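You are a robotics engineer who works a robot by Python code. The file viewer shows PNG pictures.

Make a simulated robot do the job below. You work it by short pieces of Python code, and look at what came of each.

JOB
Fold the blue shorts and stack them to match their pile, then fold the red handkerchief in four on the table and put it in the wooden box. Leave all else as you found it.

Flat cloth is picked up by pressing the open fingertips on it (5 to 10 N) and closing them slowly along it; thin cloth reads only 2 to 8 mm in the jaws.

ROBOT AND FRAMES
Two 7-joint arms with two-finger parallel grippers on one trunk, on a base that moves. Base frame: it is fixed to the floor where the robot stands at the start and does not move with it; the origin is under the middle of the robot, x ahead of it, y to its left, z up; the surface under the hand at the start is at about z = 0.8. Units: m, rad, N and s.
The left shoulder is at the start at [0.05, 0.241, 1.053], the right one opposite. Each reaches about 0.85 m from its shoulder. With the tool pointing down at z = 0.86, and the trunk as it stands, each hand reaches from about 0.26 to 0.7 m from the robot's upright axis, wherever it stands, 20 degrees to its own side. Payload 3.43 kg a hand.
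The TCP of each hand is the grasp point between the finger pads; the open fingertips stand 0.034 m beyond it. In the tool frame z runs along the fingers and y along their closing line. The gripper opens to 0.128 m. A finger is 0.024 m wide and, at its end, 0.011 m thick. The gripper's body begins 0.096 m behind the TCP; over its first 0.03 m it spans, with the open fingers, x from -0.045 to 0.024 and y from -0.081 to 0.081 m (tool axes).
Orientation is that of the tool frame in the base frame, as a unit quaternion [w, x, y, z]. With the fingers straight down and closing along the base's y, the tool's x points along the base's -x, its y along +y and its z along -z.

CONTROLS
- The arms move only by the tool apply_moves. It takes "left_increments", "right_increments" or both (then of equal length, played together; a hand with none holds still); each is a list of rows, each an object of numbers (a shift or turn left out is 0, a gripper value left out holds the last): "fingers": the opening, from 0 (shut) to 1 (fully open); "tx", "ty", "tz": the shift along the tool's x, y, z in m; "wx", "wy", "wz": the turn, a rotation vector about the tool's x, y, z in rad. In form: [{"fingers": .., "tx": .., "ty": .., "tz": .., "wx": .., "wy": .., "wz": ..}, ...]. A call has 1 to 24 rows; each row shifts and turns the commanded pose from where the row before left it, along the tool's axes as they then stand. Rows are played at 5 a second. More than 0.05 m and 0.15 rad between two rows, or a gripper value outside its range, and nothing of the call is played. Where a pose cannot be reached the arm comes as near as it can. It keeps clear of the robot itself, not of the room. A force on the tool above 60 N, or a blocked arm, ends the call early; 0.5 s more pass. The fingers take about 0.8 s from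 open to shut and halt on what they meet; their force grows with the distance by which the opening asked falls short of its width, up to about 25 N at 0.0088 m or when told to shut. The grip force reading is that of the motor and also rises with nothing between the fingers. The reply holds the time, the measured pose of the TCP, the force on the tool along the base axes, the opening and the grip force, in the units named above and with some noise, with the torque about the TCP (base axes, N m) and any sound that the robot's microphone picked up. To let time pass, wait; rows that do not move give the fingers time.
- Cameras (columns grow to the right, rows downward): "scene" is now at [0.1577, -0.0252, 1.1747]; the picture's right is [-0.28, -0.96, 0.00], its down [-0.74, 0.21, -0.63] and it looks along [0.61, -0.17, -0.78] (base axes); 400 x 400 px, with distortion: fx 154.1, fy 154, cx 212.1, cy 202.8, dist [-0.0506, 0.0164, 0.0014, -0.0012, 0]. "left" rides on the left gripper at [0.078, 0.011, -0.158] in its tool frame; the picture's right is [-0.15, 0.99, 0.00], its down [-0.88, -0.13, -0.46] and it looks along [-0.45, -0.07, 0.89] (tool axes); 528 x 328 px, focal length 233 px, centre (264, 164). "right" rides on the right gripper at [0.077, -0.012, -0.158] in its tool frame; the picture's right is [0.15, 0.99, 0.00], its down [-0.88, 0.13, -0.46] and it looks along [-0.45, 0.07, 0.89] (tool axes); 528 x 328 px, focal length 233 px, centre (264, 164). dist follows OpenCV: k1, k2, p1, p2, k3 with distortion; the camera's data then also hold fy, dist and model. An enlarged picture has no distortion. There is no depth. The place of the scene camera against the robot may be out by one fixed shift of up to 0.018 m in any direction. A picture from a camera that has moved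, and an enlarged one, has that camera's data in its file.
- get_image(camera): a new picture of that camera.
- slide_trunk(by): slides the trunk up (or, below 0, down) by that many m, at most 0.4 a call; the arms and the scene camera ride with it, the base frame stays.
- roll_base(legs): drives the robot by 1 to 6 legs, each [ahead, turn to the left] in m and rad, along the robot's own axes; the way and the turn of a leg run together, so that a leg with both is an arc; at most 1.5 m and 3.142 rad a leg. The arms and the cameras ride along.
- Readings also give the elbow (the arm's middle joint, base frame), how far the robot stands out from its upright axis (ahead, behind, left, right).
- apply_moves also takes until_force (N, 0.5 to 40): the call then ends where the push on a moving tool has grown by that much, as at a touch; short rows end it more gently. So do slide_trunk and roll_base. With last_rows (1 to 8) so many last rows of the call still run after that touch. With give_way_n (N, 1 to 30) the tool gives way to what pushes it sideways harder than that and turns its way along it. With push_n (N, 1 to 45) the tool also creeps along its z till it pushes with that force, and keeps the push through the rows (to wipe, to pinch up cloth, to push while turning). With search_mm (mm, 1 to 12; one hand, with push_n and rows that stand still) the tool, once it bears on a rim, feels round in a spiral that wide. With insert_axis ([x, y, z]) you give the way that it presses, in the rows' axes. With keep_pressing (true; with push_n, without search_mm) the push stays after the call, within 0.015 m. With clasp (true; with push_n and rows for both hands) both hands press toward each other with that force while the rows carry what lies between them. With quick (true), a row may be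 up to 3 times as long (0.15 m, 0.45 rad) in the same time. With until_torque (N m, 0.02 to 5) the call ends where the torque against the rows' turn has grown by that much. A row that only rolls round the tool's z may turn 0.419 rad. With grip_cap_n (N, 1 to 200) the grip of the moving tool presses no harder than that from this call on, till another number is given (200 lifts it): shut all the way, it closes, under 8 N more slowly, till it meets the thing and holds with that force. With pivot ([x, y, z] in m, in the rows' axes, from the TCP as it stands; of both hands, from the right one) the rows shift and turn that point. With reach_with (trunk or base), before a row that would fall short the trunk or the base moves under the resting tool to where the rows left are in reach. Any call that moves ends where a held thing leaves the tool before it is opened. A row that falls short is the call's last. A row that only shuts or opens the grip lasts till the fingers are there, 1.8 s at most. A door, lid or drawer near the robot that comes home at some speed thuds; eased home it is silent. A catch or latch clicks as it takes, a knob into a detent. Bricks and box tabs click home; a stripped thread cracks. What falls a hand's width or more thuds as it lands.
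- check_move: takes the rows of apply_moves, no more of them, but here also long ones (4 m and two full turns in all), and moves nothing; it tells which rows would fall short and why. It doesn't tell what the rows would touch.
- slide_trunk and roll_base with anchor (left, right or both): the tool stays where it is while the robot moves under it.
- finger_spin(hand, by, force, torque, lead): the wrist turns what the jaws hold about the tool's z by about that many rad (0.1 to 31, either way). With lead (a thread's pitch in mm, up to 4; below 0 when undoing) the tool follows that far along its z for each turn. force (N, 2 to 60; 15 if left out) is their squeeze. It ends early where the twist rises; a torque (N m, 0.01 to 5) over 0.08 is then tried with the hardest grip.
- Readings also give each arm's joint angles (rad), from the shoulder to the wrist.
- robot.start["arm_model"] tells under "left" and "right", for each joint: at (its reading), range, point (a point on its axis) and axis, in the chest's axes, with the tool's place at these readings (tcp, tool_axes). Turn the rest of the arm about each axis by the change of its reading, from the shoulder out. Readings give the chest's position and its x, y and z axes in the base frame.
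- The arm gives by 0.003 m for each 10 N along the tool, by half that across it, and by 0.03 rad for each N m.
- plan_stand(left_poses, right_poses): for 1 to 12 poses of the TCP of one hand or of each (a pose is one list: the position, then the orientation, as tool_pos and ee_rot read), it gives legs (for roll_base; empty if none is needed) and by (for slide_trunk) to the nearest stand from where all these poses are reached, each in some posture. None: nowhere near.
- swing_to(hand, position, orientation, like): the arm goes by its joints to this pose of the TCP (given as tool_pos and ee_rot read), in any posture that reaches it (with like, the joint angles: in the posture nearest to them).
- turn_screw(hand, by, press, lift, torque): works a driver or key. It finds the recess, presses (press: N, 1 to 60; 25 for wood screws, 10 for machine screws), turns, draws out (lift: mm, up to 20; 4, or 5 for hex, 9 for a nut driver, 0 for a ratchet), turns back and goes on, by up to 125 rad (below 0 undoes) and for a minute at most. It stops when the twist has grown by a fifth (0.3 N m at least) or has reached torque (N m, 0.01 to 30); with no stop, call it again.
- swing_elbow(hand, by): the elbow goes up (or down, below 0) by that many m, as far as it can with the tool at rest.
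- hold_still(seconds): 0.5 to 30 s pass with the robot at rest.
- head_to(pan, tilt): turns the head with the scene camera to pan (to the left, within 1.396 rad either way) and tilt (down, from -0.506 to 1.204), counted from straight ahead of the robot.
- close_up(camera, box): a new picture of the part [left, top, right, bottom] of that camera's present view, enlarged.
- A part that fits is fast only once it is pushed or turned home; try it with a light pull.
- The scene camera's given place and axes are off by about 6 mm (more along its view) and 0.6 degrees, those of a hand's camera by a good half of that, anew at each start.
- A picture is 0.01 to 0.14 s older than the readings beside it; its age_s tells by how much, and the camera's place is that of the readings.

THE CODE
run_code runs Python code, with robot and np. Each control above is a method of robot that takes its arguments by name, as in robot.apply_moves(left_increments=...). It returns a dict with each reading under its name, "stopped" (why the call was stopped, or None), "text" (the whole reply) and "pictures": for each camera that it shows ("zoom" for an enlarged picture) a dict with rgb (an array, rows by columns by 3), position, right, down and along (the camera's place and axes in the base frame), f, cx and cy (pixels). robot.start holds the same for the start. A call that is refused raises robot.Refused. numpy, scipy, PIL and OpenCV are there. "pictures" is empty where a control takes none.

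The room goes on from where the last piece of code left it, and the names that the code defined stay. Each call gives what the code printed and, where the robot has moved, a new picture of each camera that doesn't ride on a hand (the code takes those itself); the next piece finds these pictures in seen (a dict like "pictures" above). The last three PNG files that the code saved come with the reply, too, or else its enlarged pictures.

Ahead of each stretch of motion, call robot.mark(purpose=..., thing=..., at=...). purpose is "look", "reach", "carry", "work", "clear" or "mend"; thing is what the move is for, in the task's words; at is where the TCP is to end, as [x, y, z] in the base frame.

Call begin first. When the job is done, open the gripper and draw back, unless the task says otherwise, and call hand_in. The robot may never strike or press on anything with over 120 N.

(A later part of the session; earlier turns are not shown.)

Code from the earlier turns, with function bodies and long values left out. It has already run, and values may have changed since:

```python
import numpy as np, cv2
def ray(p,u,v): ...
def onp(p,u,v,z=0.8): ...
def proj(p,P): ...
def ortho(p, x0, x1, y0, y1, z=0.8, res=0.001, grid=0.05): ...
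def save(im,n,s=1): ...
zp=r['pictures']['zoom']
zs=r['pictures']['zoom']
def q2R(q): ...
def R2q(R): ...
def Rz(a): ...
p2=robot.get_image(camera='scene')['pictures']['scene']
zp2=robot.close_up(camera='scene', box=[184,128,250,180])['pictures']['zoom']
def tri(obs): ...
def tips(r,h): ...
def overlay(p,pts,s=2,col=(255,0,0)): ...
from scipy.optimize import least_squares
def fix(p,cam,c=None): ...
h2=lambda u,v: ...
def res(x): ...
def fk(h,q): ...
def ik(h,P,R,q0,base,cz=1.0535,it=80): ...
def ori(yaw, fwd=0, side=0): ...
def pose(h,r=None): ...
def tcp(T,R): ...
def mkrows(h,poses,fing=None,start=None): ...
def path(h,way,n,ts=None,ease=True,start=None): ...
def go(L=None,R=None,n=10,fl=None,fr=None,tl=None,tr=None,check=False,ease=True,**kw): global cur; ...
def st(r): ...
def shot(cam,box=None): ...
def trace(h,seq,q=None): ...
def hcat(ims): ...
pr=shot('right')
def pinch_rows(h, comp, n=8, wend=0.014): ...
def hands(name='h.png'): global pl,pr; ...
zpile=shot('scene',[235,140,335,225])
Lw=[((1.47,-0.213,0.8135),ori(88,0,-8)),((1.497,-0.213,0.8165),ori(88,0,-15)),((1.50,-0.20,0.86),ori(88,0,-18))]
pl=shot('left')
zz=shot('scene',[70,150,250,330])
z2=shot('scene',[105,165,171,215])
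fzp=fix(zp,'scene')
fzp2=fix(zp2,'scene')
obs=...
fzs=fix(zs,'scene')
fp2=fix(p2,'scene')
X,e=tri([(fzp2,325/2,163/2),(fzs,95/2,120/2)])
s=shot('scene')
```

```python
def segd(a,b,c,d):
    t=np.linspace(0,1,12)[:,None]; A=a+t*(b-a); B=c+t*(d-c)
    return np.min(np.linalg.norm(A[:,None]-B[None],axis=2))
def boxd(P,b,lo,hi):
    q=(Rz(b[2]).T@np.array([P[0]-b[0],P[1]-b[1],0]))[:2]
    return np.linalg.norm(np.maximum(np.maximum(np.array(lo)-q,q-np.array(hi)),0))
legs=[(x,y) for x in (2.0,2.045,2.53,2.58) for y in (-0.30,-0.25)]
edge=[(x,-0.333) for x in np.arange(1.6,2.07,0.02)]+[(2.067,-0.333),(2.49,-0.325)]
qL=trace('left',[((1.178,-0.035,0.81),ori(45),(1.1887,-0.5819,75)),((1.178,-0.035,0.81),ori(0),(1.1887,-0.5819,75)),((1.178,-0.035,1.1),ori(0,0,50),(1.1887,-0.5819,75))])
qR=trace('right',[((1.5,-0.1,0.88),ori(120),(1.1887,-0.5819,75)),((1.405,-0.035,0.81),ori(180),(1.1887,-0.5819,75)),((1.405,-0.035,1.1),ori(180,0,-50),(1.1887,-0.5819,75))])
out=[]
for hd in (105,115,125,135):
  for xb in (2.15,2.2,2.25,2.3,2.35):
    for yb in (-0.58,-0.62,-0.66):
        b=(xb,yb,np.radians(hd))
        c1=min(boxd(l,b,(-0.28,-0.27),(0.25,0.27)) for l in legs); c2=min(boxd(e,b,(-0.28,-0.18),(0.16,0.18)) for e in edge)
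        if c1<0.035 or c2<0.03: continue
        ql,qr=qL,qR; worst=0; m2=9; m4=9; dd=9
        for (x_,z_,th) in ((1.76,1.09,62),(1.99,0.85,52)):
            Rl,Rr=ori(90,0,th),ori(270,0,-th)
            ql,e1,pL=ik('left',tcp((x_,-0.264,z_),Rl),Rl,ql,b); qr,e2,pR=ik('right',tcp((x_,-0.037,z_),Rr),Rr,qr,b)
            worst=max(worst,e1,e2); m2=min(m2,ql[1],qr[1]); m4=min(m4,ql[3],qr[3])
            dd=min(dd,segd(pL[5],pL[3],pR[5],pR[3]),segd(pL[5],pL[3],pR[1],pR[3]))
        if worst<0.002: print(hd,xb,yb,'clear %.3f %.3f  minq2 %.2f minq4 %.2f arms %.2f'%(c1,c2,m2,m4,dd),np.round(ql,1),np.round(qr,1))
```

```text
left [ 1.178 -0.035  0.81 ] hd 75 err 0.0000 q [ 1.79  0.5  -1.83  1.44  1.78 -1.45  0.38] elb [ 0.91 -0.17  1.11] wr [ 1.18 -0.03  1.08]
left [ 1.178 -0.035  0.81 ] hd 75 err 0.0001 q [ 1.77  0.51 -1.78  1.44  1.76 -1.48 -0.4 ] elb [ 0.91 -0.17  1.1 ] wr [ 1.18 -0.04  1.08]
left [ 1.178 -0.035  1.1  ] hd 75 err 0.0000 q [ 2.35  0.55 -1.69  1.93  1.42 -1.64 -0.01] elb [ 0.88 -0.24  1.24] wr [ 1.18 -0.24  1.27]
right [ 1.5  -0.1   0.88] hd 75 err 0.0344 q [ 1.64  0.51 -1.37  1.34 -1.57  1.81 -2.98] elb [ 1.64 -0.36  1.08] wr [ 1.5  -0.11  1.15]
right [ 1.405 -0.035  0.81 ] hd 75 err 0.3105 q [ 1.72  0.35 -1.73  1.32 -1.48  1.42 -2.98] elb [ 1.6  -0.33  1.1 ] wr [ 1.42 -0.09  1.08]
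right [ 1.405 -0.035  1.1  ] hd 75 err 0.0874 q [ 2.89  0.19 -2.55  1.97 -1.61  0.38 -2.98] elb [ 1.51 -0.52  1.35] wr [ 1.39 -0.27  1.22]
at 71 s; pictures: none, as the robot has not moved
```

```python
qR=trace('right',[((1.5,-0.1,0.88),ori(40),(1.1887,-0.5819,75)),((1.405,-0.035,0.81),ori(0),(1.1887,-0.5819,75)),((1.405,-0.035,1.1),ori(0,0,50),(1.1887,-0.5819,75))])
for hd in (105,115,125,135):
  for xb in (2.15,2.2,2.25,2.3,2.35):
    for yb in (-0.58,-0.62,-0.66):
        b=(xb,yb,np.radians(hd))
        c1=min(boxd(l,b,(-0.28,-0.27),(0.25,0.27)) for l in legs); c2=min(boxd(e,b,(-0.28,-0.18),(0.16,0.18)) for e in edge)
        if c1<0.035 or c2<0.03: continue
        ql,qr=qL,qR; worst=0; m2=9; m4=9; dd=9
        for (x_,z_,th) in ((1.76,1.09,62),(1.99,0.85,52)):
            Rl,Rr=ori(90,0,th),ori(90,0,th)
            ql,e1,pL=ik('left',tcp((x_,-0.264,z_),Rl),Rl,ql,b); qr,e2,pR=ik('right',tcp((x_,-0.037,z_),Rr),Rr,qr,b)
            worst=max(worst,e1,e2); m2=min(m2,ql[1],qr[1]); m4=min(m4,ql[3],qr[3])
            dd=min(dd,segd(pL[5],pL[3],pR[5],pR[3]),segd(pL[5],pL[3],pR[1],pR[3]))
        if worst<0.002: print(hd,xb,yb,'clear %.3f %.3f  minq2 %.2f minq4 %.2f arms %.2f'%(c1,c2,m2,m4,dd),np.round(ql,1),np.round(qr,1))
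```

```text
right [ 1.5  -0.1   0.88] hd 75 err 0.0000 q [ 1.78  0.51 -1.6   1.3  -1.41  1.69 -1.73] elb [ 1.63 -0.37  1.11] wr [ 1.5  -0.1   1.15]
right [ 1.405 -0.035  0.81 ] hd 75 err 0.0002 q [ 1.67  0.14 -1.67  0.94 -1.44  1.56 -1.04] elb [ 1.54 -0.3   1.08] wr [ 1.41 -0.04  1.08]
right [ 1.405 -0.035  1.1  ] hd 75 err 0.0000 q [ 2.11  0.57 -1.51  1.77 -1.78  1.32 -0.56] elb [ 1.64 -0.41  1.19] wr [ 1.4  -0.24  1.27]
105 2.15 -0.58 clear 0.048 0.100  minq2 -0.30 minq4 0.62 arms 0.19 [ 2.  -0.3 -2.   1.6  1.9 -2.   1.5] [ 1.3  0.6 -1.3  1.5 -1.3  0.9 -2.2]
115 2.2 -0.58 clear 0.069 0.120  minq2 -0.31 minq4 0.72 arms 0.21 [ 1.9 -0.3 -2.   1.6  1.7 -2.   1.4] [ 1.4  0.8 -1.4  1.7 -1.4  0.8 -2. ]
125 2.25 -0.58 clear 0.097 0.147  minq2 -0.31 minq4 0.78 arms 0.21 [ 1.9 -0.3 -1.9  1.6  1.6 -2.   1.2] [ 1.4  0.9 -1.5  1.7 -1.5  0.7 -1.8]
125 2.25 -0.62 clear 0.130 0.180  minq2 -0.37 minq4 0.41 arms 0.19 [ 1.9 -0.4 -2.   1.4  1.5 -1.9  1. ] [ 1.3  0.9 -1.4  1.6 -1.4  0.7 -2. ]
135 2.3 -0.58 clear 0.091 0.135  minq2 -0.34 minq4 0.82 arms 0.22 [ 1.9 -0.3 -1.9  1.5  1.4 -1.9  1. ] [ 1.4  1.1 -1.5  1.8 -1.6  0.6 -1.7]
135 2.3 -0.62 clear 0.119 0.163  minq2 -0.38 minq4 0.53 arms 0.20 [ 1.7 -0.4 -1.8  1.3  1.2 -2.   0.8] [ 1.4  1.  -1.4  1.6 -1.4  0.7 -1.9]
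at 71 s; pictures: none, as the robot has not moved
```

```python
robot.mark(purpose="reach", thing="blue shorts, cross fold line", at=[1.408,-0.036,0.845])
Lw=[((1.36,-0.13,0.885),ori(50,0,-6)),((1.183,-0.036,0.84),ori(0))]
Rw=[((1.62,-0.17,0.91),ori(32)),((1.408,-0.036,0.84),ori(0))]
go(Lw,Rw,n=18,fl=0.064/0.128,fr=0.064/0.128,check=True)
go(Lw,Rw,n=18,fl=0.064/0.128,fr=0.064/0.128)
hands()
save(hcat([ortho(pl,1.08,1.33,-0.16,0.09,z=0.807,res=0.0005),ortho(pr,1.28,1.53,-0.16,0.09,z=0.807,res=0.0005)]),'o.png')
```

```text
every row is in reach
t 74.9 stopped None base [1.1887, -0.5819, 1.309]
  left tip [ 1.1834 -0.0348  0.8393] z [-0. -0. -1.] F [0.6, -0.4, -0.7] w 0.0644 gf 0.0 elb [0.916, -0.169, 1.105]
  right tip [ 1.408  -0.0356  0.8398] z [ 0.  0. -1.] F [-0.9, 0.3, 0.4] w 0.0629 gf 0.2 elb [1.535, -0.309, 1.111]
at 75 s; pictures: scene, h.png, o.png
```

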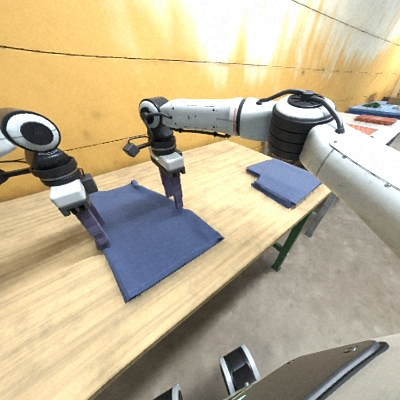

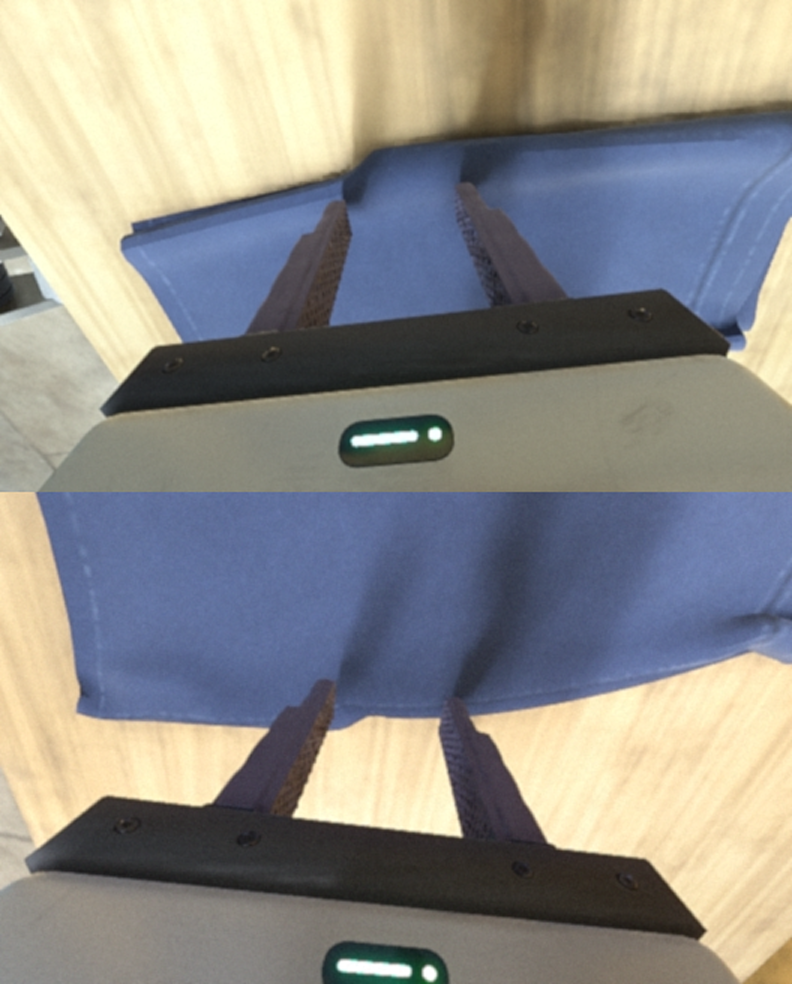

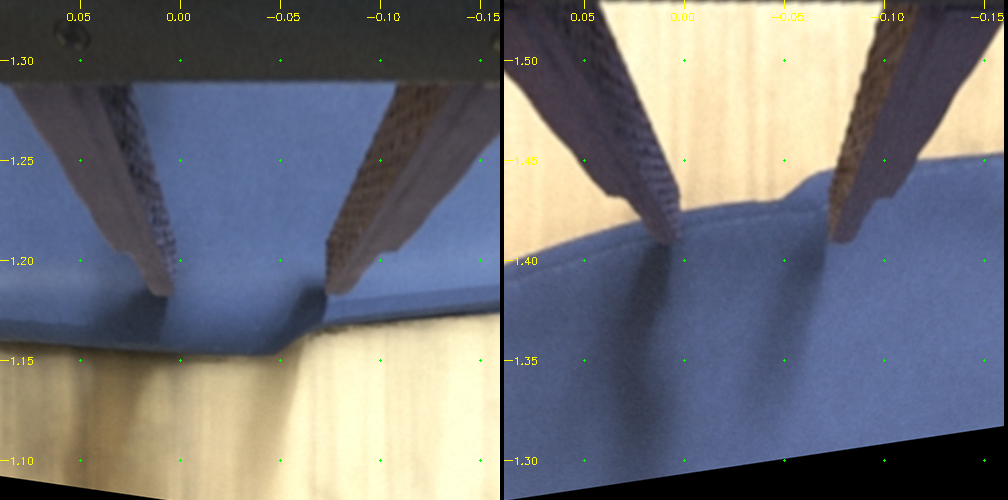

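```python
go([((1.183,-0.036,0.811),ori(0))],[((1.408,-0.036,0.811),ori(0))],n=4)
cur=robot.apply_moves(left_increments=[{}]*5,right_increments=[{}]*5,push_n=8); st(cur)
cur=robot.apply_moves(left_increments=pinch_rows('left',0,n=11,wend=0.016),right_increments=pinch_rows('right',0,n=11,wend=0.016),push_n=8); st(cur)
hands()
zz=shot('scene',[70,150,250,330]); save(zz['rgb'],'z.png',2)
```

```text
t 76.1 stopped None base [1.1887, -0.5819, 1.309]
  left tip [ 1.1835 -0.0359  0.8108] z [ 0.    0.01 -1.  ] F [0.3, -0.6, -1.1] w 0.0644 gf 0.2 elb [0.913, -0.168, 1.095]
  right tip [ 1.4083 -0.036   0.811 ] z [-0.   -0.01 -1.  ] F [1.0, 1.0, 0.0] w 0.0629 gf 0.1 elb [1.537, -0.307, 1.097]
t 77.3 stopped None base [1.1887, -0.5819, 1.309]
  left tip [ 1.1837 -0.0359  0.8056] z [ 0.    0.01 -1.  ] F [-0.5, -1.9, 8.7] w 0.0644 gf 0.1 elb [0.913, -0.168, 1.091]
  right tip [ 1.4083 -0.0364  0.8044] z [-0. -0. -1.] F [0.8, 1.4, 7.6] w 0.0629 gf 0.0 elb [1.537, -0.306, 1.093]
t 83.0 stopped None base [1.1887, -0.5819, 1.309]
  left tip [ 1.1846 -0.0356  0.806 ] z [ 0.01  0.01 -1.  ] F [1.9, -0.3, 9.0] w 0.0116 gf 22.8 elb [0.913, -0.168, 1.09]
  right tip [ 1.4077 -0.0354  0.8048] z [-0.01  0.01 -1.  ] F [-1.5, 2.4, 8.0] w 0.0087 gf 16.1 elb [1.539, -0.307, 1.093]
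at 83 s; pictures: scene, h.png, z.png
```

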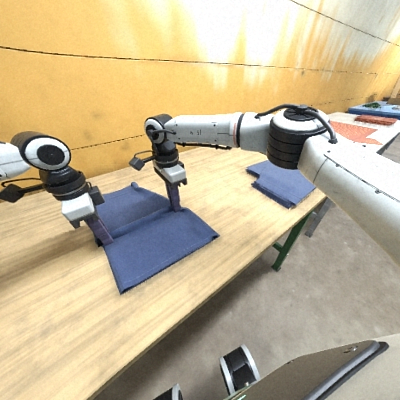

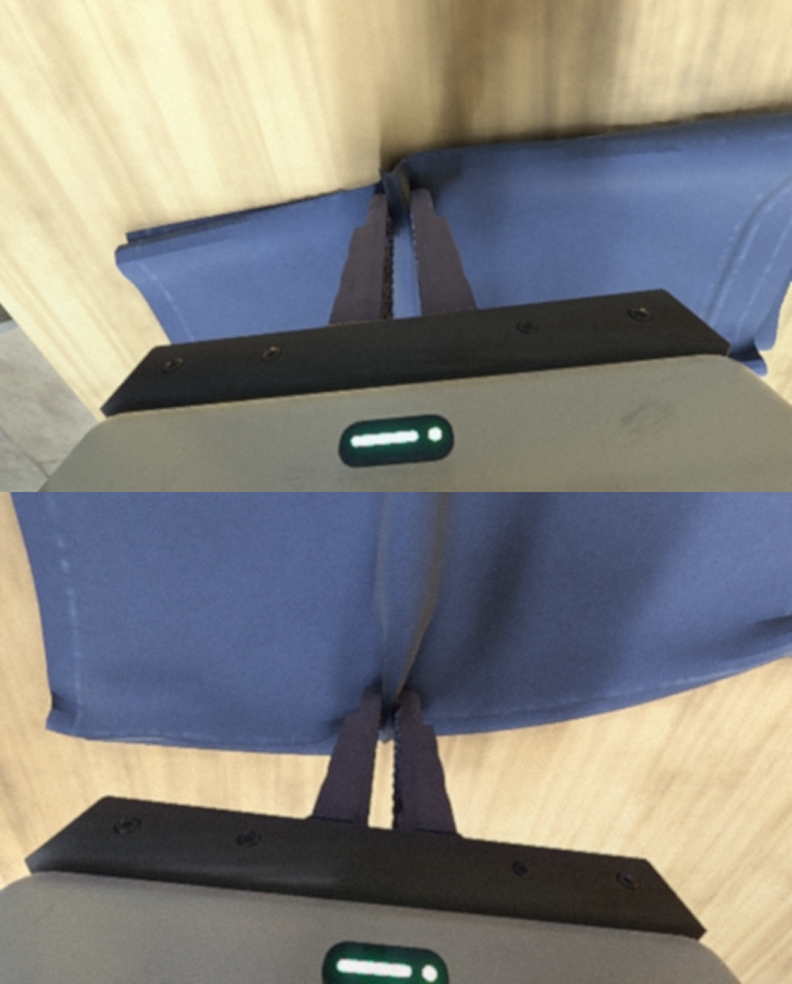

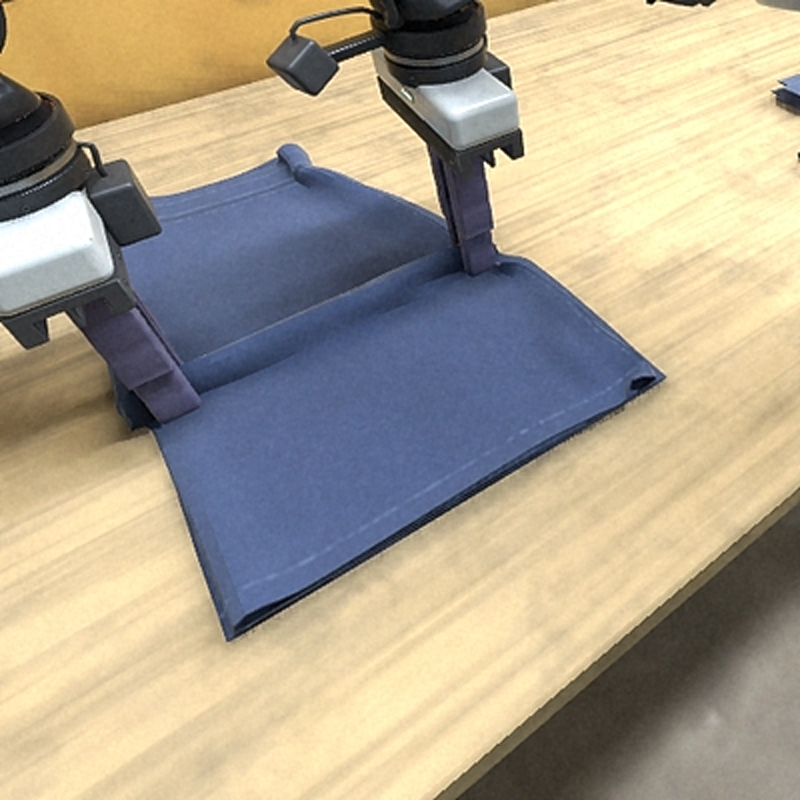

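```python
robot.mark(purpose="work", thing="blue shorts, fold in half", at=[1.408,-0.036,0.97])
go([((1.183,-0.036,0.94),ori(0))],[((1.409,-0.036,0.94),ori(0))],n=9,fl=[0]*9,fr=[0]*9)
hands()
zz=shot('scene',[60,120,260,320]); save(zz['rgb'],'z.png',2)
```

```text
t 85.3 stopped None base [1.1887, -0.5819, 1.309]
  left tip [ 1.1826 -0.0364  0.9348] z [-0.   -0.01 -1.  ] F [3.0, 1.0, -1.4] w 0.0107 gf 20.5 elb [0.925, -0.178, 1.146]
  right tip [ 1.4086 -0.0355  0.9347] z [ 0.   -0.01 -1.  ] F [-1.8, 0.0, -2.4] w 0.0081 gf 15.1 elb [1.509, -0.311, 1.151]
at 85 s; pictures: scene, h.png, z.png
```

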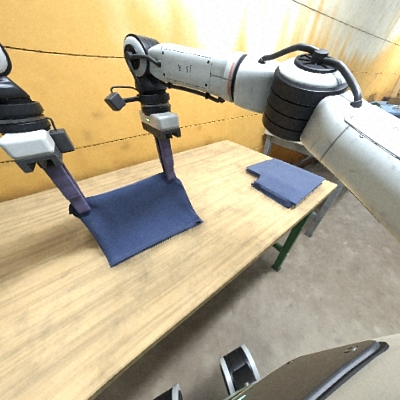

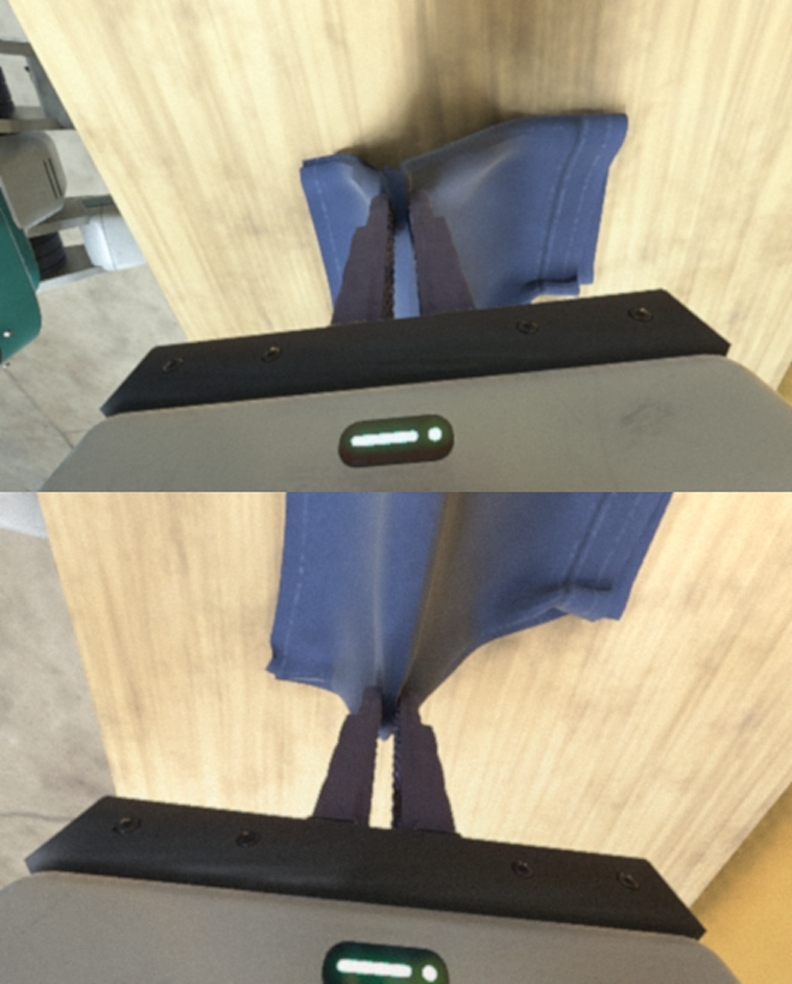

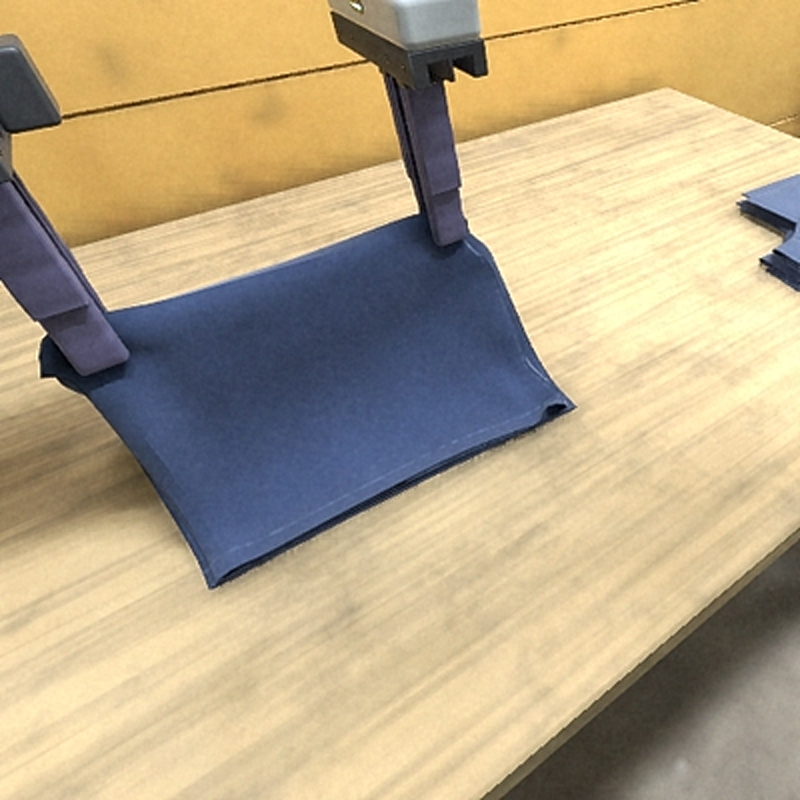

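```python
def rel(T,R,bfrom,bto=None):
    bto=bto or cur['robot x, y, heading']
    D=Rz(bto[2]-bfrom[2])
    return D@(np.array(T)-[bfrom[0],bfrom[1],0])+[bto[0],bto[1],0], D@R
def lay(x_,z_,th,yl=-0.259,d=0.224,phi=90):
    R=ori(phi,0,th); e=Rz(np.radians(phi))[:,0]
    return (np.array([x_,yl,z_]),R),(np.array([x_,yl,z_])+d*e,R)
qL=np.array(cur['left_joint angles']); qR=np.array(cur['right_joint angles'])
for b in [(2.25,-0.58,125),(2.27,-0.58,128),(2.27,-0.57,125),(2.29,-0.58,130),(2.3,-0.57,135)]:
    b=(b[0],b[1],np.radians(b[2]))
    print(b,'clear',min(boxd(l,b,(-0.28,-0.27),(0.25,0.27)) for l in legs),min(boxd(e,b,(-0.28,-0.18),(0.16,0.18)) for e in edge))
    keys=[lay(1.76,1.115,60),lay(1.76,1.07,60),lay(1.88,0.95,55),lay(1.99,0.85,47),lay(2.03,0.885,47)]
    Lk=[((1.183,-0.036,1.05),ori(0,0,30))]+[rel(*k[0],b) for k in keys]; Rk=[((1.407,-0.036,1.05),ori(0,0,30))]+[rel(*k[1],b) for k in keys]
    print(robot.check_move(left_increments=mkrows('left',Lk),right_increments=mkrows('right',Rk))['text'])
```

```text
(2.25, -0.58, np.float64(2.181661564992912)) clear 0.09694574185288218 0.14729504279162223
left hand would fall short: row 6 (row 6: the arm would meet the robot's body; short by 0.024 m and 0.0 rad; no clear posture reaches the last pose from here; it does with the tool turned by [-0.209, -0.175, 0.0] rad about the base axes; with reach_with the robot looks for a place from which the rows are in reach)
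(2.27, -0.58, np.float64(2.234021442552742)) clear 0.10726800902893185 0.15035604200152186
left hand would fall short: row 6 (row 6: the arm would meet the robot's body; short by 0.025 m and 0.0 rad; no clear posture reaches the last pose from here; it does with the tool turned by [-0.209, -0.157, 0.0] rad about the base axes; with reach_with the robot looks for a place from which the rows are in reach)
(2.27, -0.57, np.float64(2.181661564992912)) clear 0.0978451693299201 0.14073967664958464
every row is in reach
(2.29, -0.58, np.float64(2.2689280275926285)) clear 0.09383119706078552 0.13711972909386322
left hand would fall short: row 6 (row 6: the arm would meet the robot's body; short by 0.008 m and 0.0 rad; no clear posture reaches the last pose from here; it does with the tool turned by [-0.209, -0.157, 0.0] rad about the base axes; with reach_with the robot looks for a place from which the rows are in reach)
(2.3, -0.57, np.float64(2.356194490192345)) clear 0.08355339059327371 0.12759144981614845
left hand would fall short: row 6 (row 6: the arm would meet the robot's body; short by 0.035 m and 0.0 rad; no clear posture reaches the last pose from here; it does with the tool turned by [-0.227, -0.122, 0.0] rad about the base axes; with reach_with the robot looks for a place from which the rows are in reach)
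at 85 s; pictures: scene
```

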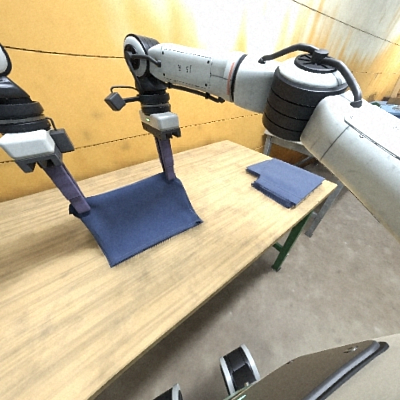

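```python
BP=(2.278,-0.568,np.radians(124.5))
k=lay(1.76,1.115,60); Lc,Rc=rel(*k[0],BP),rel(*k[1],BP); print(Lc[0],Rc[0])
robot.mark(purpose="carry", thing="blue shorts to their pile", at=[1.79,-0.035,1.13])
Lw=[((1.184,-0.036,1.0),ori(0,0,14)),((1.184,-0.034,1.075),ori(4,0,34)),Lc]
Rw=[((1.408,-0.036,1.0),ori(0,0,14)),((1.4075,-0.0184,1.075),ori(4,0,34)),Rc]
# keep the spacing of the grips fixed all along the way
n=22; pL=path('left',Lw,n,[0,.2,.45,1]); 
pR=[(T-0.224*R[:,0],R) for T,R in pL]
print(pR[0][0],pR[-1][0])
a=dict(left_increments=mkrows('left',pL),right_increments=mkrows('right',pR))
t=robot.check_move(**a)['text']; print(t)
if 'every row' in t:
    cur=robot.apply_moves(**a); st(cur)
    hands()
```

```text
[1.0872 0.0127 1.115 ] [1.2576 0.1581 1.115 ]
[ 1.4069 -0.0352  0.9431] [1.2576 0.1581 1.115 ]
every row is in reach
t 90.4 stopped None base [1.1887, -0.5819, 1.309]
  left tip [1.0877 0.013  1.1145] z [-0.56  0.66 -0.5 ] F [-0.2, -1.3, -2.1] w 0.0072 gf 11.1 elb [0.959, -0.269, 1.289]
  right tip [1.2584 0.1593 1.113 ] z [-0.55  0.66 -0.5 ] F [1.7, -0.8, -1.3] w 0.0072 gf 12.6 elb [1.447, -0.3, 1.147]
at 91 s; pictures: scene, h.png
```

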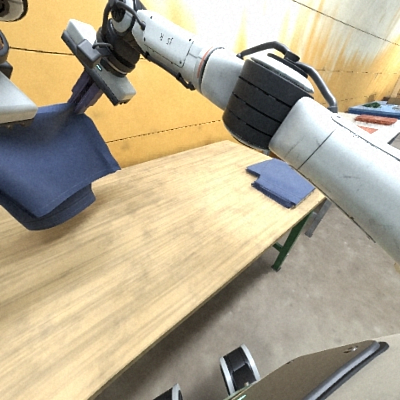

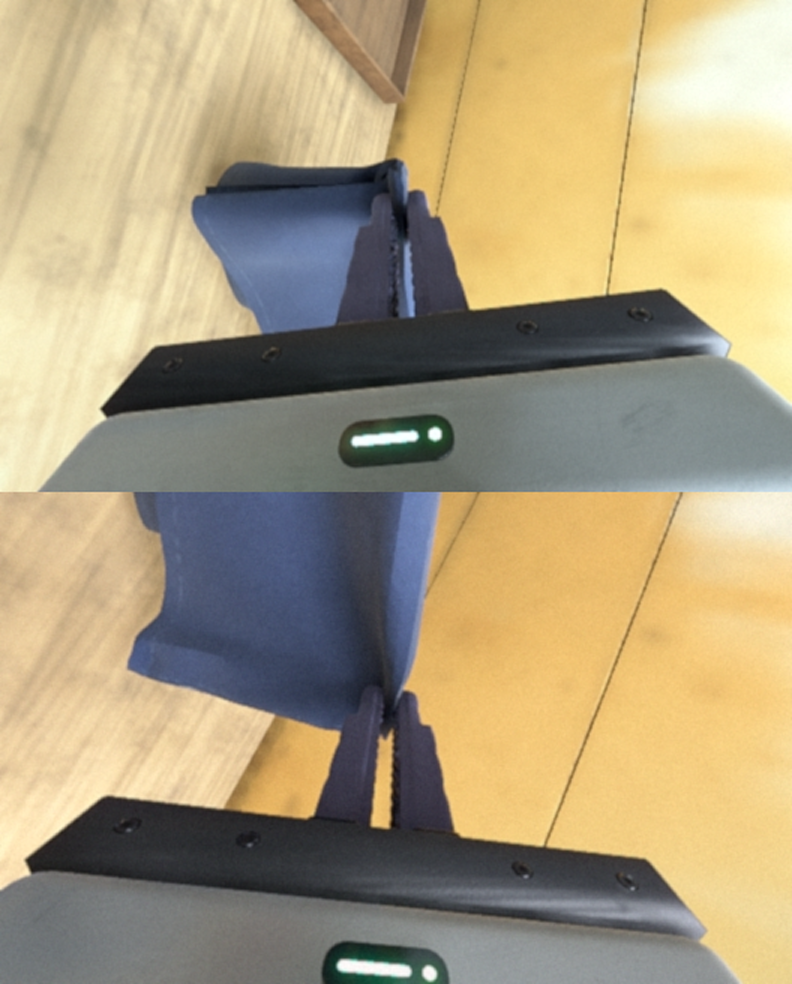

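```python
def fwd(b,legs):
    x,y,h=b
    for d,t in legs:
        if abs(t)<1e-6: x+=d*np.cos(h); y+=d*np.sin(h)
        else: x+=d/t*(np.sin(h+t)-np.sin(h)); y-=d/t*(np.cos(h+t)-np.cos(h))
        h+=t
    return np.array([x,y,h])
def wrap(a): return (a+np.pi)%(2*np.pi)-np.pi
def arc_to(b,P,back=False):
    v=Rz(b[2]).T@np.array([P[0]-b[0],P[1]-b[1],0]); c=np.hypot(v[0],v[1])
    a=np.arctan2(-v[1],-v[0]) if back else np.arctan2(v[1],v[0])
    d=c if abs(a)<1e-6 else c*a/np.sin(a)
    return [float(-d if back else d),float(2*a)]
cur=robot.roll_base(legs=[[-0.19,1.80]]); st(cur)
leg=arc_to(cur['robot x, y, heading'],(2.43,-0.715),back=True); print(leg)
if abs(leg[1])<0.25:
    cur=robot.roll_base(legs=[leg]); st(cur)
    cur=robot.head_to(pan=-0.1,tilt=0.7)
    hands()
```

```text
t 97.4 stopped None base [1.2893, -0.7179, 3.094]
  left tip [ 0.724  -0.938   1.1142] z [-0.53 -0.69 -0.5 ] F [-0.3, -1.1, -2.3] w 0.007 gf 10.9 elb [1.026, -1.004, 1.288]
  right tip [ 0.5448 -0.8017  1.1131] z [-0.53 -0.68 -0.51] F [0.6, 2.2, -3.0] w 0.007 gf 12.2 elb [0.958, -0.534, 1.15]
[-1.1411816887287618, 0.10026989340240584]
t 103.3 stopped None base [2.4008, -0.7175, -3.095]
  left tip [ 1.863  -0.9942  1.1139] z [-0.46 -0.74 -0.5 ] F [0.4, 0.0, -2.5] w 0.007 gf 10.5 elb [2.17, -1.03, 1.288]
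  right tip [ 1.6714 -0.8764  1.1127] z [-0.46 -0.73 -0.5 ] F [0.5, 2.0, -1.9] w 0.0067 gf 12.0 elb [2.055, -0.565, 1.149]
at 105 s; pictures: scene, h.png
```

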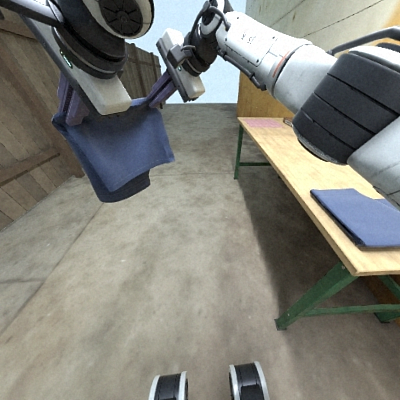

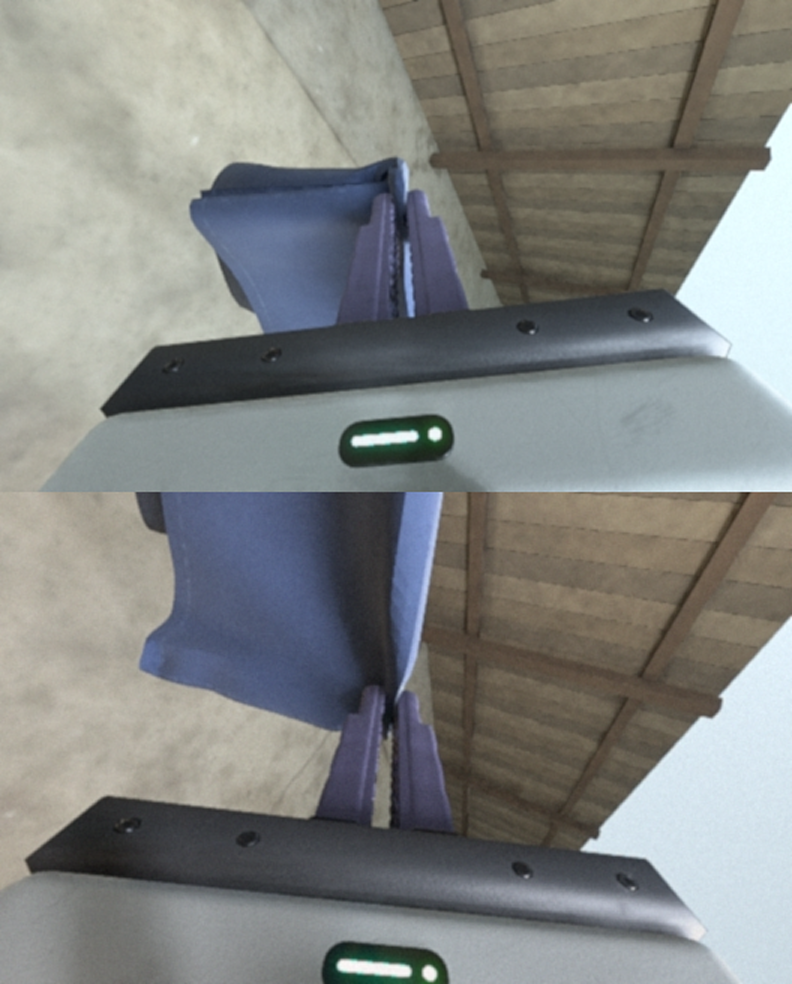

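```python
b=cur['robot x, y, heading']; t1=wrap(BP[2]-b[2])
f=lambda v:(fwd(b,[[v[0],t1],[v[1],0]])[:2]-BP[:2])
v=least_squares(f,[0.05,0.1]).x; lg=[[float(v[0]),float(t1)],[float(v[1]),0.0]]; print(lg)
for s_ in np.linspace(0,1,6):
    bb=fwd(b,[[v[0]*s_,t1*s_]]); print(np.round(bb,3),round(min(boxd(l,bb,(-0.28,-0.27),(0.25,0.27)) for l in legs),3))
cur=robot.roll_base(legs=lg); st(cur)
hands()
s=shot('scene'); save(s['rgb'],'a.png',2)
save(ortho(s,1.65,2.15,-0.40,0.10,z=0.825,res=0.001),'o.png')
```

```text
[[0.03603098400695123, -1.0152503884466455], [0.16277893121176906, 0.0]]
[ 2.401 -0.718 -3.095] 0.139
[ 2.394 -0.717 -3.298] 0.163
[ 2.387 -0.715 -3.501] 0.169
[ 2.381 -0.712 -3.704] 0.158
[ 2.375 -0.708 -3.907] 0.131
[ 2.37  -0.702 -4.11 ] 0.089
t 108.5 stopped None base [2.2746, -0.5625, 2.172]
  left tip [ 1.7537 -0.2537  1.1125] z [-0.87 -0.01 -0.5 ] F [0.0, 0.8, -1.8] w 0.007 gf 10.4 elb [1.887, -0.534, 1.288]
  right tip [ 1.7531 -0.0295  1.1107] z [-0.86  0.   -0.51] F [0.9, 1.8, -2.3] w 0.0067 gf 11.5 elb [2.224, -0.187, 1.147]
at 110 s; pictures: scene, h.png, a.png, o.png
```

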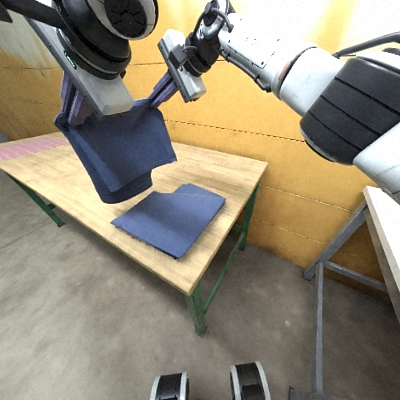

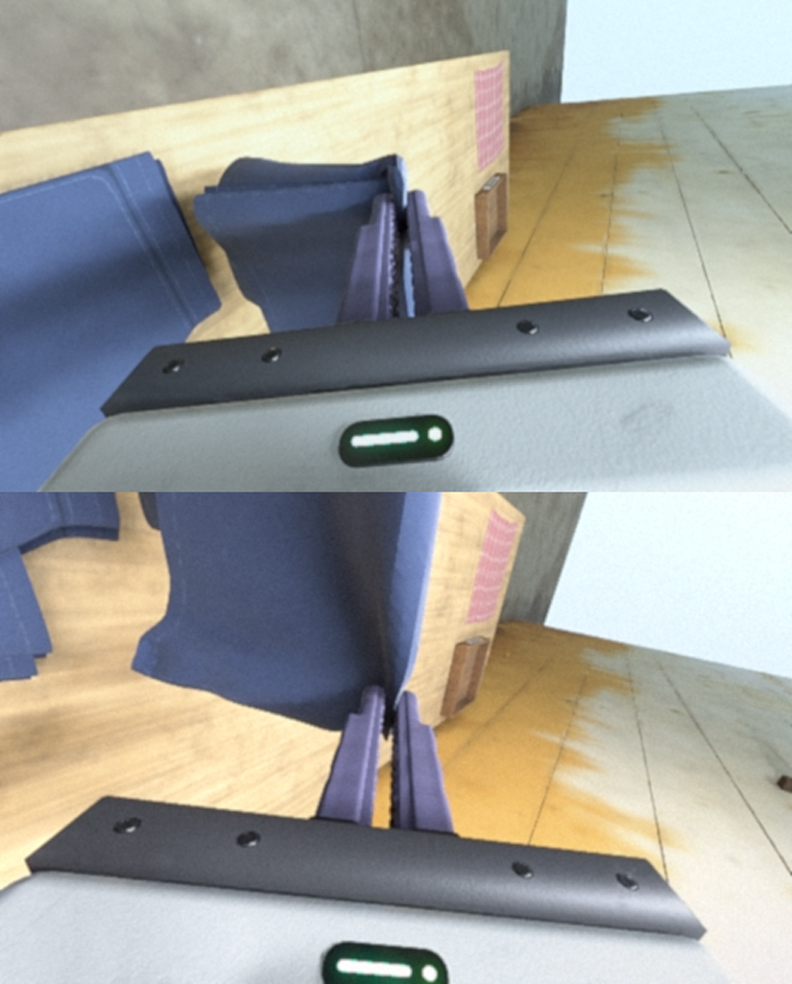

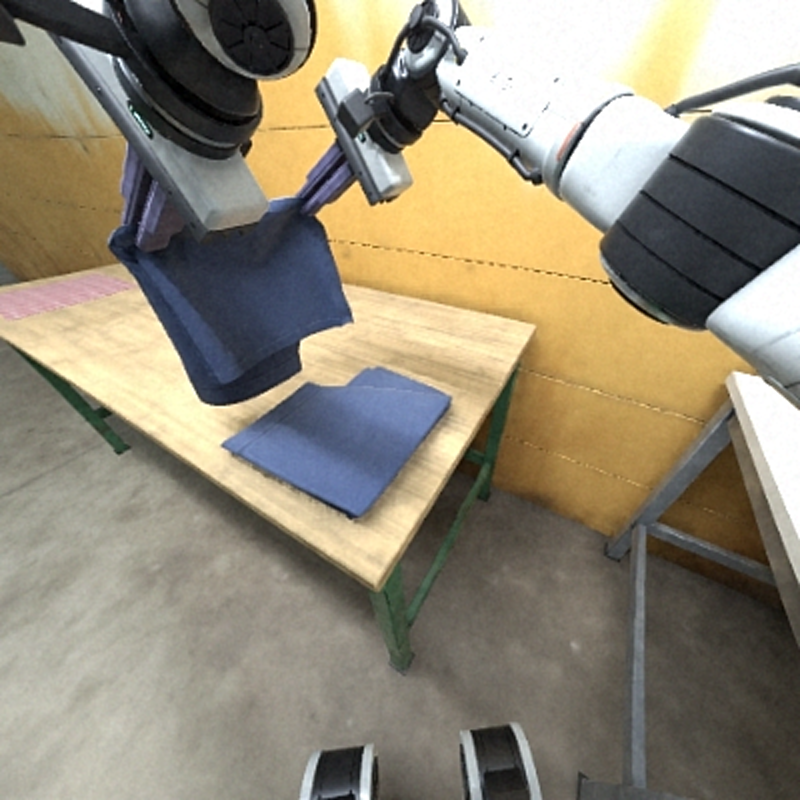

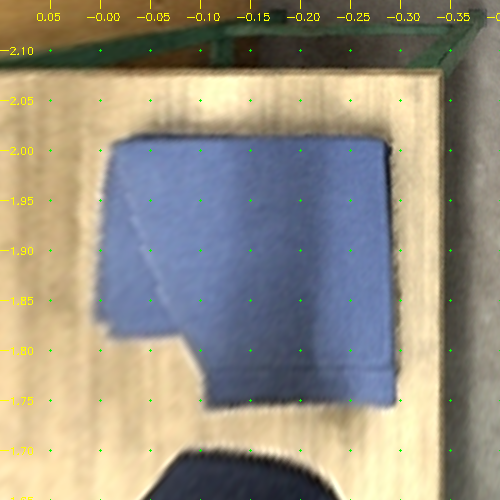

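```python
print('hem inner',tri([(s,218/2,383/2),(pl,195/1.5,197/1.5)]))
print('hem outer',tri([(s,353/2,322/2),(pr,133/1.5,(668-492)/1.5)]))
print('waist fold',tri([(s,207/2,403/2),(pl,235/1.5,159/1.5)]))
print('waist seam',tri([(s,301/2,370/2),(pr,143/1.5,(525-492)/1.5)]))
print('pile A',tri([(s,221/2,445/2),(pl,148/1.5,151/1.5)]),'B',tri([(s,308/2,382/2),(pl,220/1.5,304/1.5),(pr,119/1.5,(532-492)/1.5)]))
zz=shot('scene',[45,85,195,235]); save(zz['rgb'],'z.png',2)
```

```text
hem inner (array([ 1.7769, -0.2653,  0.9363]), [array([ 0.4, -0.2]), array([-0.1, -0.8])])
hem outer (array([ 1.7989, -0.0127,  0.9227]), [array([-0.,  0.]), array([0., 0.])])
waist fold (array([ 1.6811, -0.2648,  0.8588]), [array([-1.5,  0.5]), array([0. , 2.7])])
waist seam (array([ 1.736 , -0.1057,  0.8485]), [array([0.4, 0.1]), array([ 1.1, -0.7])])
pile A (array([ 1.7451, -0.2945,  0.8227]), [array([-0.2,  0.1]), array([0. , 0.4])]) B (array([ 1.7382, -0.0986,  0.8147]), [array([0.8, 0.4]), array([0.9, 0.6]), array([ 1.6, -2.2])])
at 113 s; pictures: z.png
```

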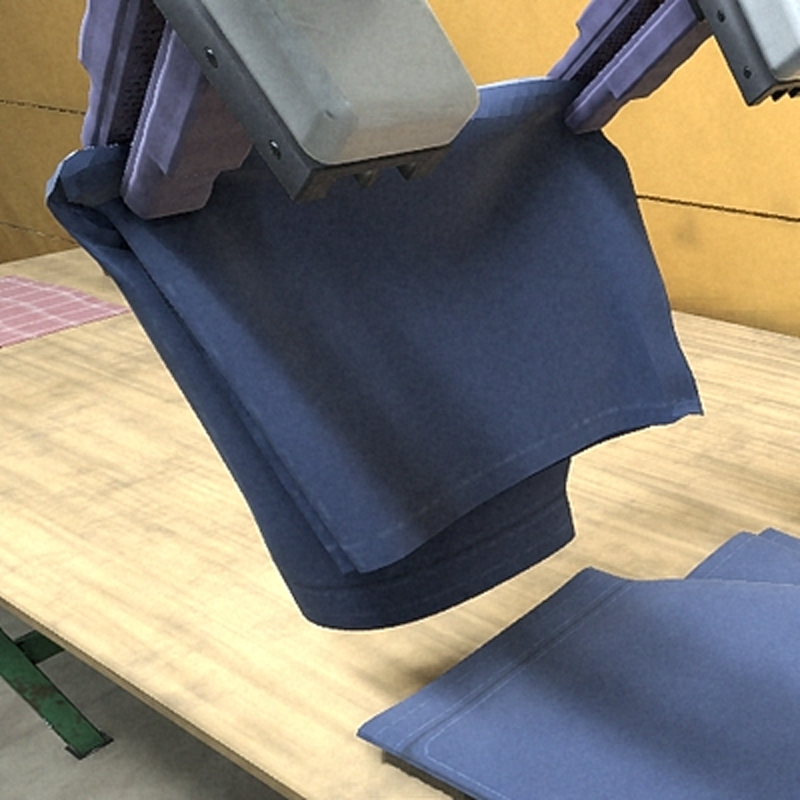

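```python
def both(way,n,ts=None,d=0.224,fing=None,check=False,ease=True,**kw):
    global cur
    pL=path('left',way,n,ts,ease); TR,RR=pose('right'); TL,RL=pose('left')
    off0=TR-(TL-d*RL[:,0])
    pR=[(T-d*R[:,0]+off0*max(0,1-(i+1)/4),R) for i,(T,R) in enumerate(pL)]
    a=dict(left_increments=mkrows('left',pL,fing),right_increments=mkrows('right',pR,fing))
    t=robot.check_move(**a)['text']; print(t)
    if 'every row' in t and not check:
        cur=robot.apply_moves(**a,**kw); st(cur); return True
W=lambda x_,z_,th,y_=-0.259:((x_,y_,z_),ori(91,0,th))
robot.mark(purpose="carry", thing="blue shorts onto their pile", at=[1.85,-0.035,1.0])
way=[W(1.69,1.065,64,-0.262),W(1.70,1.0,64,-0.262),W(1.76,0.99,62,-0.261),W(1.83,0.985,60,-0.26)]
if both(way,18):
    hands(); zz=shot('scene',[55,110,235,290]); save(zz['rgb'],'z.png',2)
```

```text
right hand would fall short: row 1, 2, 3, 4 (row 1: the arm is stretched; short by 0.008 m and 0.017 rad; another posture of the arm reaches the last pose; with reach_with the robot looks for a place from which the rows are in reach)
at 113 s; pictures: scene
```

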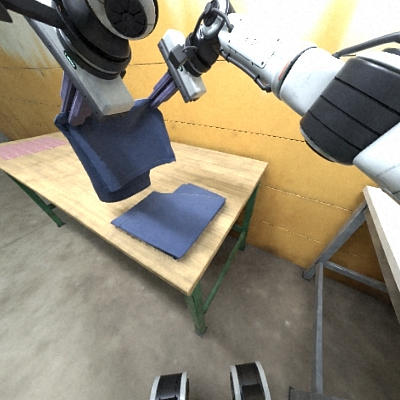

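```python
way=[W(1.735,1.085,70,-0.262),W(1.705,1.04,77,-0.264),W(1.705,1.0,77,-0.264),W(1.76,0.99,70,-0.262),W(1.83,0.985,62,-0.26)]
if both(way,20):
    hands(); zz=shot('scene',[55,110,235,290]); save(zz['rgb'],'z.png',2)
```

```text
every row is in reach
t 117.8 stopped None base [2.2746, -0.5625, 2.172]
  left tip [ 1.8306 -0.2613  0.9858] z [-0.88 -0.02 -0.47] F [0.3, 0.5, -2.4] w 0.007 gf 10.1 elb [1.912, -0.468, 1.257]
  right tip [ 1.8272 -0.0381  0.9861] z [-0.88 -0.01 -0.47] F [1.6, 0.9, -2.4] w 0.0064 gf 10.7 elb [2.358, -0.088, 1.063]
at 118 s; pictures: scene, h.png, z.png
```

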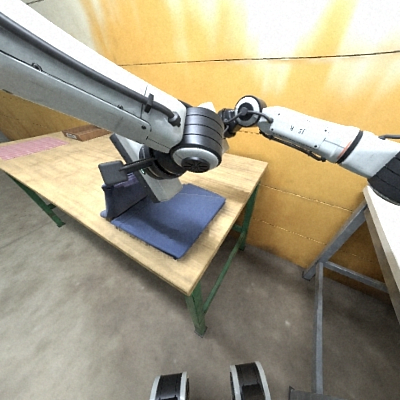

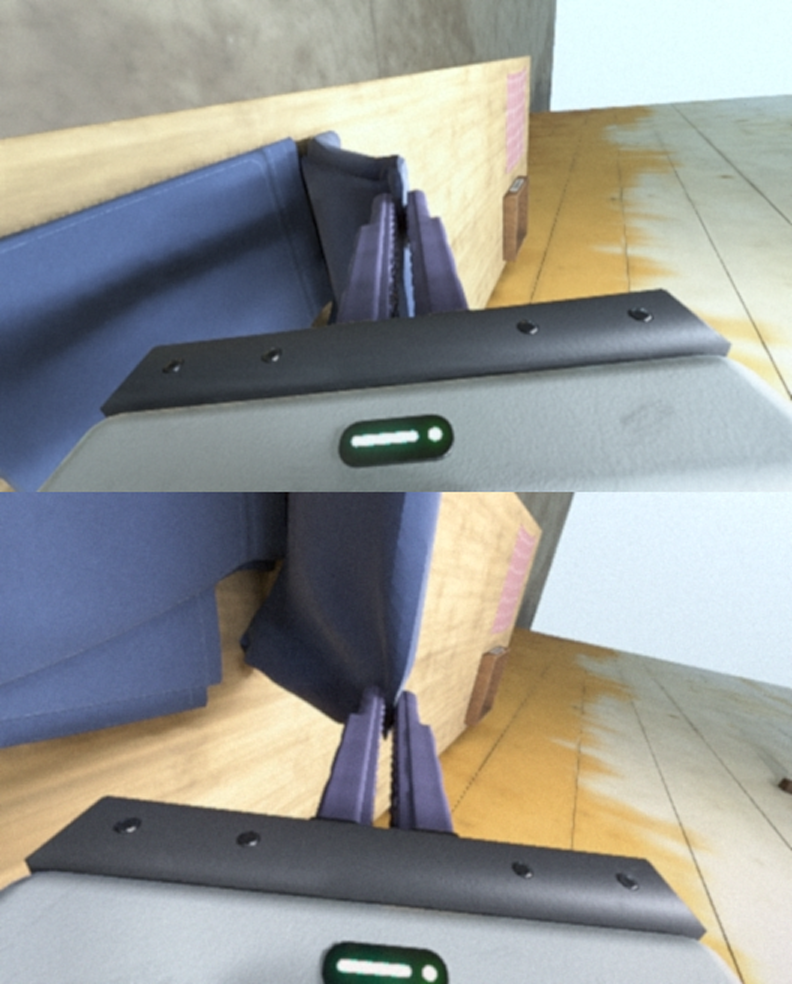

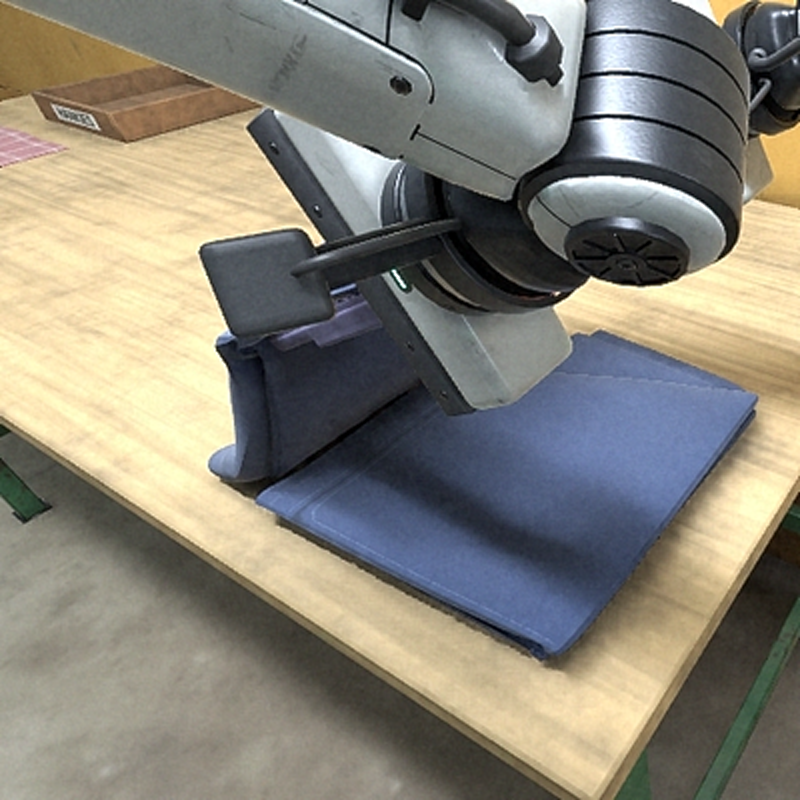

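```python
robot.mark(purpose="carry", thing="blue shorts onto their pile", at=[2.008,-0.034,0.875])
way=[W(1.905,0.955,57,-0.259),W(1.96,0.895,52,-0.258),W(1.983,0.853,47,-0.258)]
if both(way,14):
    hands(); zz=shot('scene',[85,150,245,310]); save(zz['rgb'],'z.png',2)
    save(ortho(zz,1.65,2.1,-0.36,0.09,z=0.835,res=0.0007),'o.png')
```

```text
every row is in reach
t 121.3 stopped None base [2.2746, -0.5625, 2.172]
  left tip [ 1.9831 -0.2587  0.854 ] z [-0.73 -0.01 -0.68] F [-1.1, 0.5, 0.3] w 0.007 gf 10.3 elb [1.971, -0.398, 1.2]
  right tip [ 1.9791 -0.0337  0.8539] z [-0.73 -0.02 -0.68] F [0.6, 0.1, -1.5] w 0.0064 gf 10.8 elb [2.473, -0.078, 1.04]
at 121 s; pictures: scene, h.png, z.png, o.png
```

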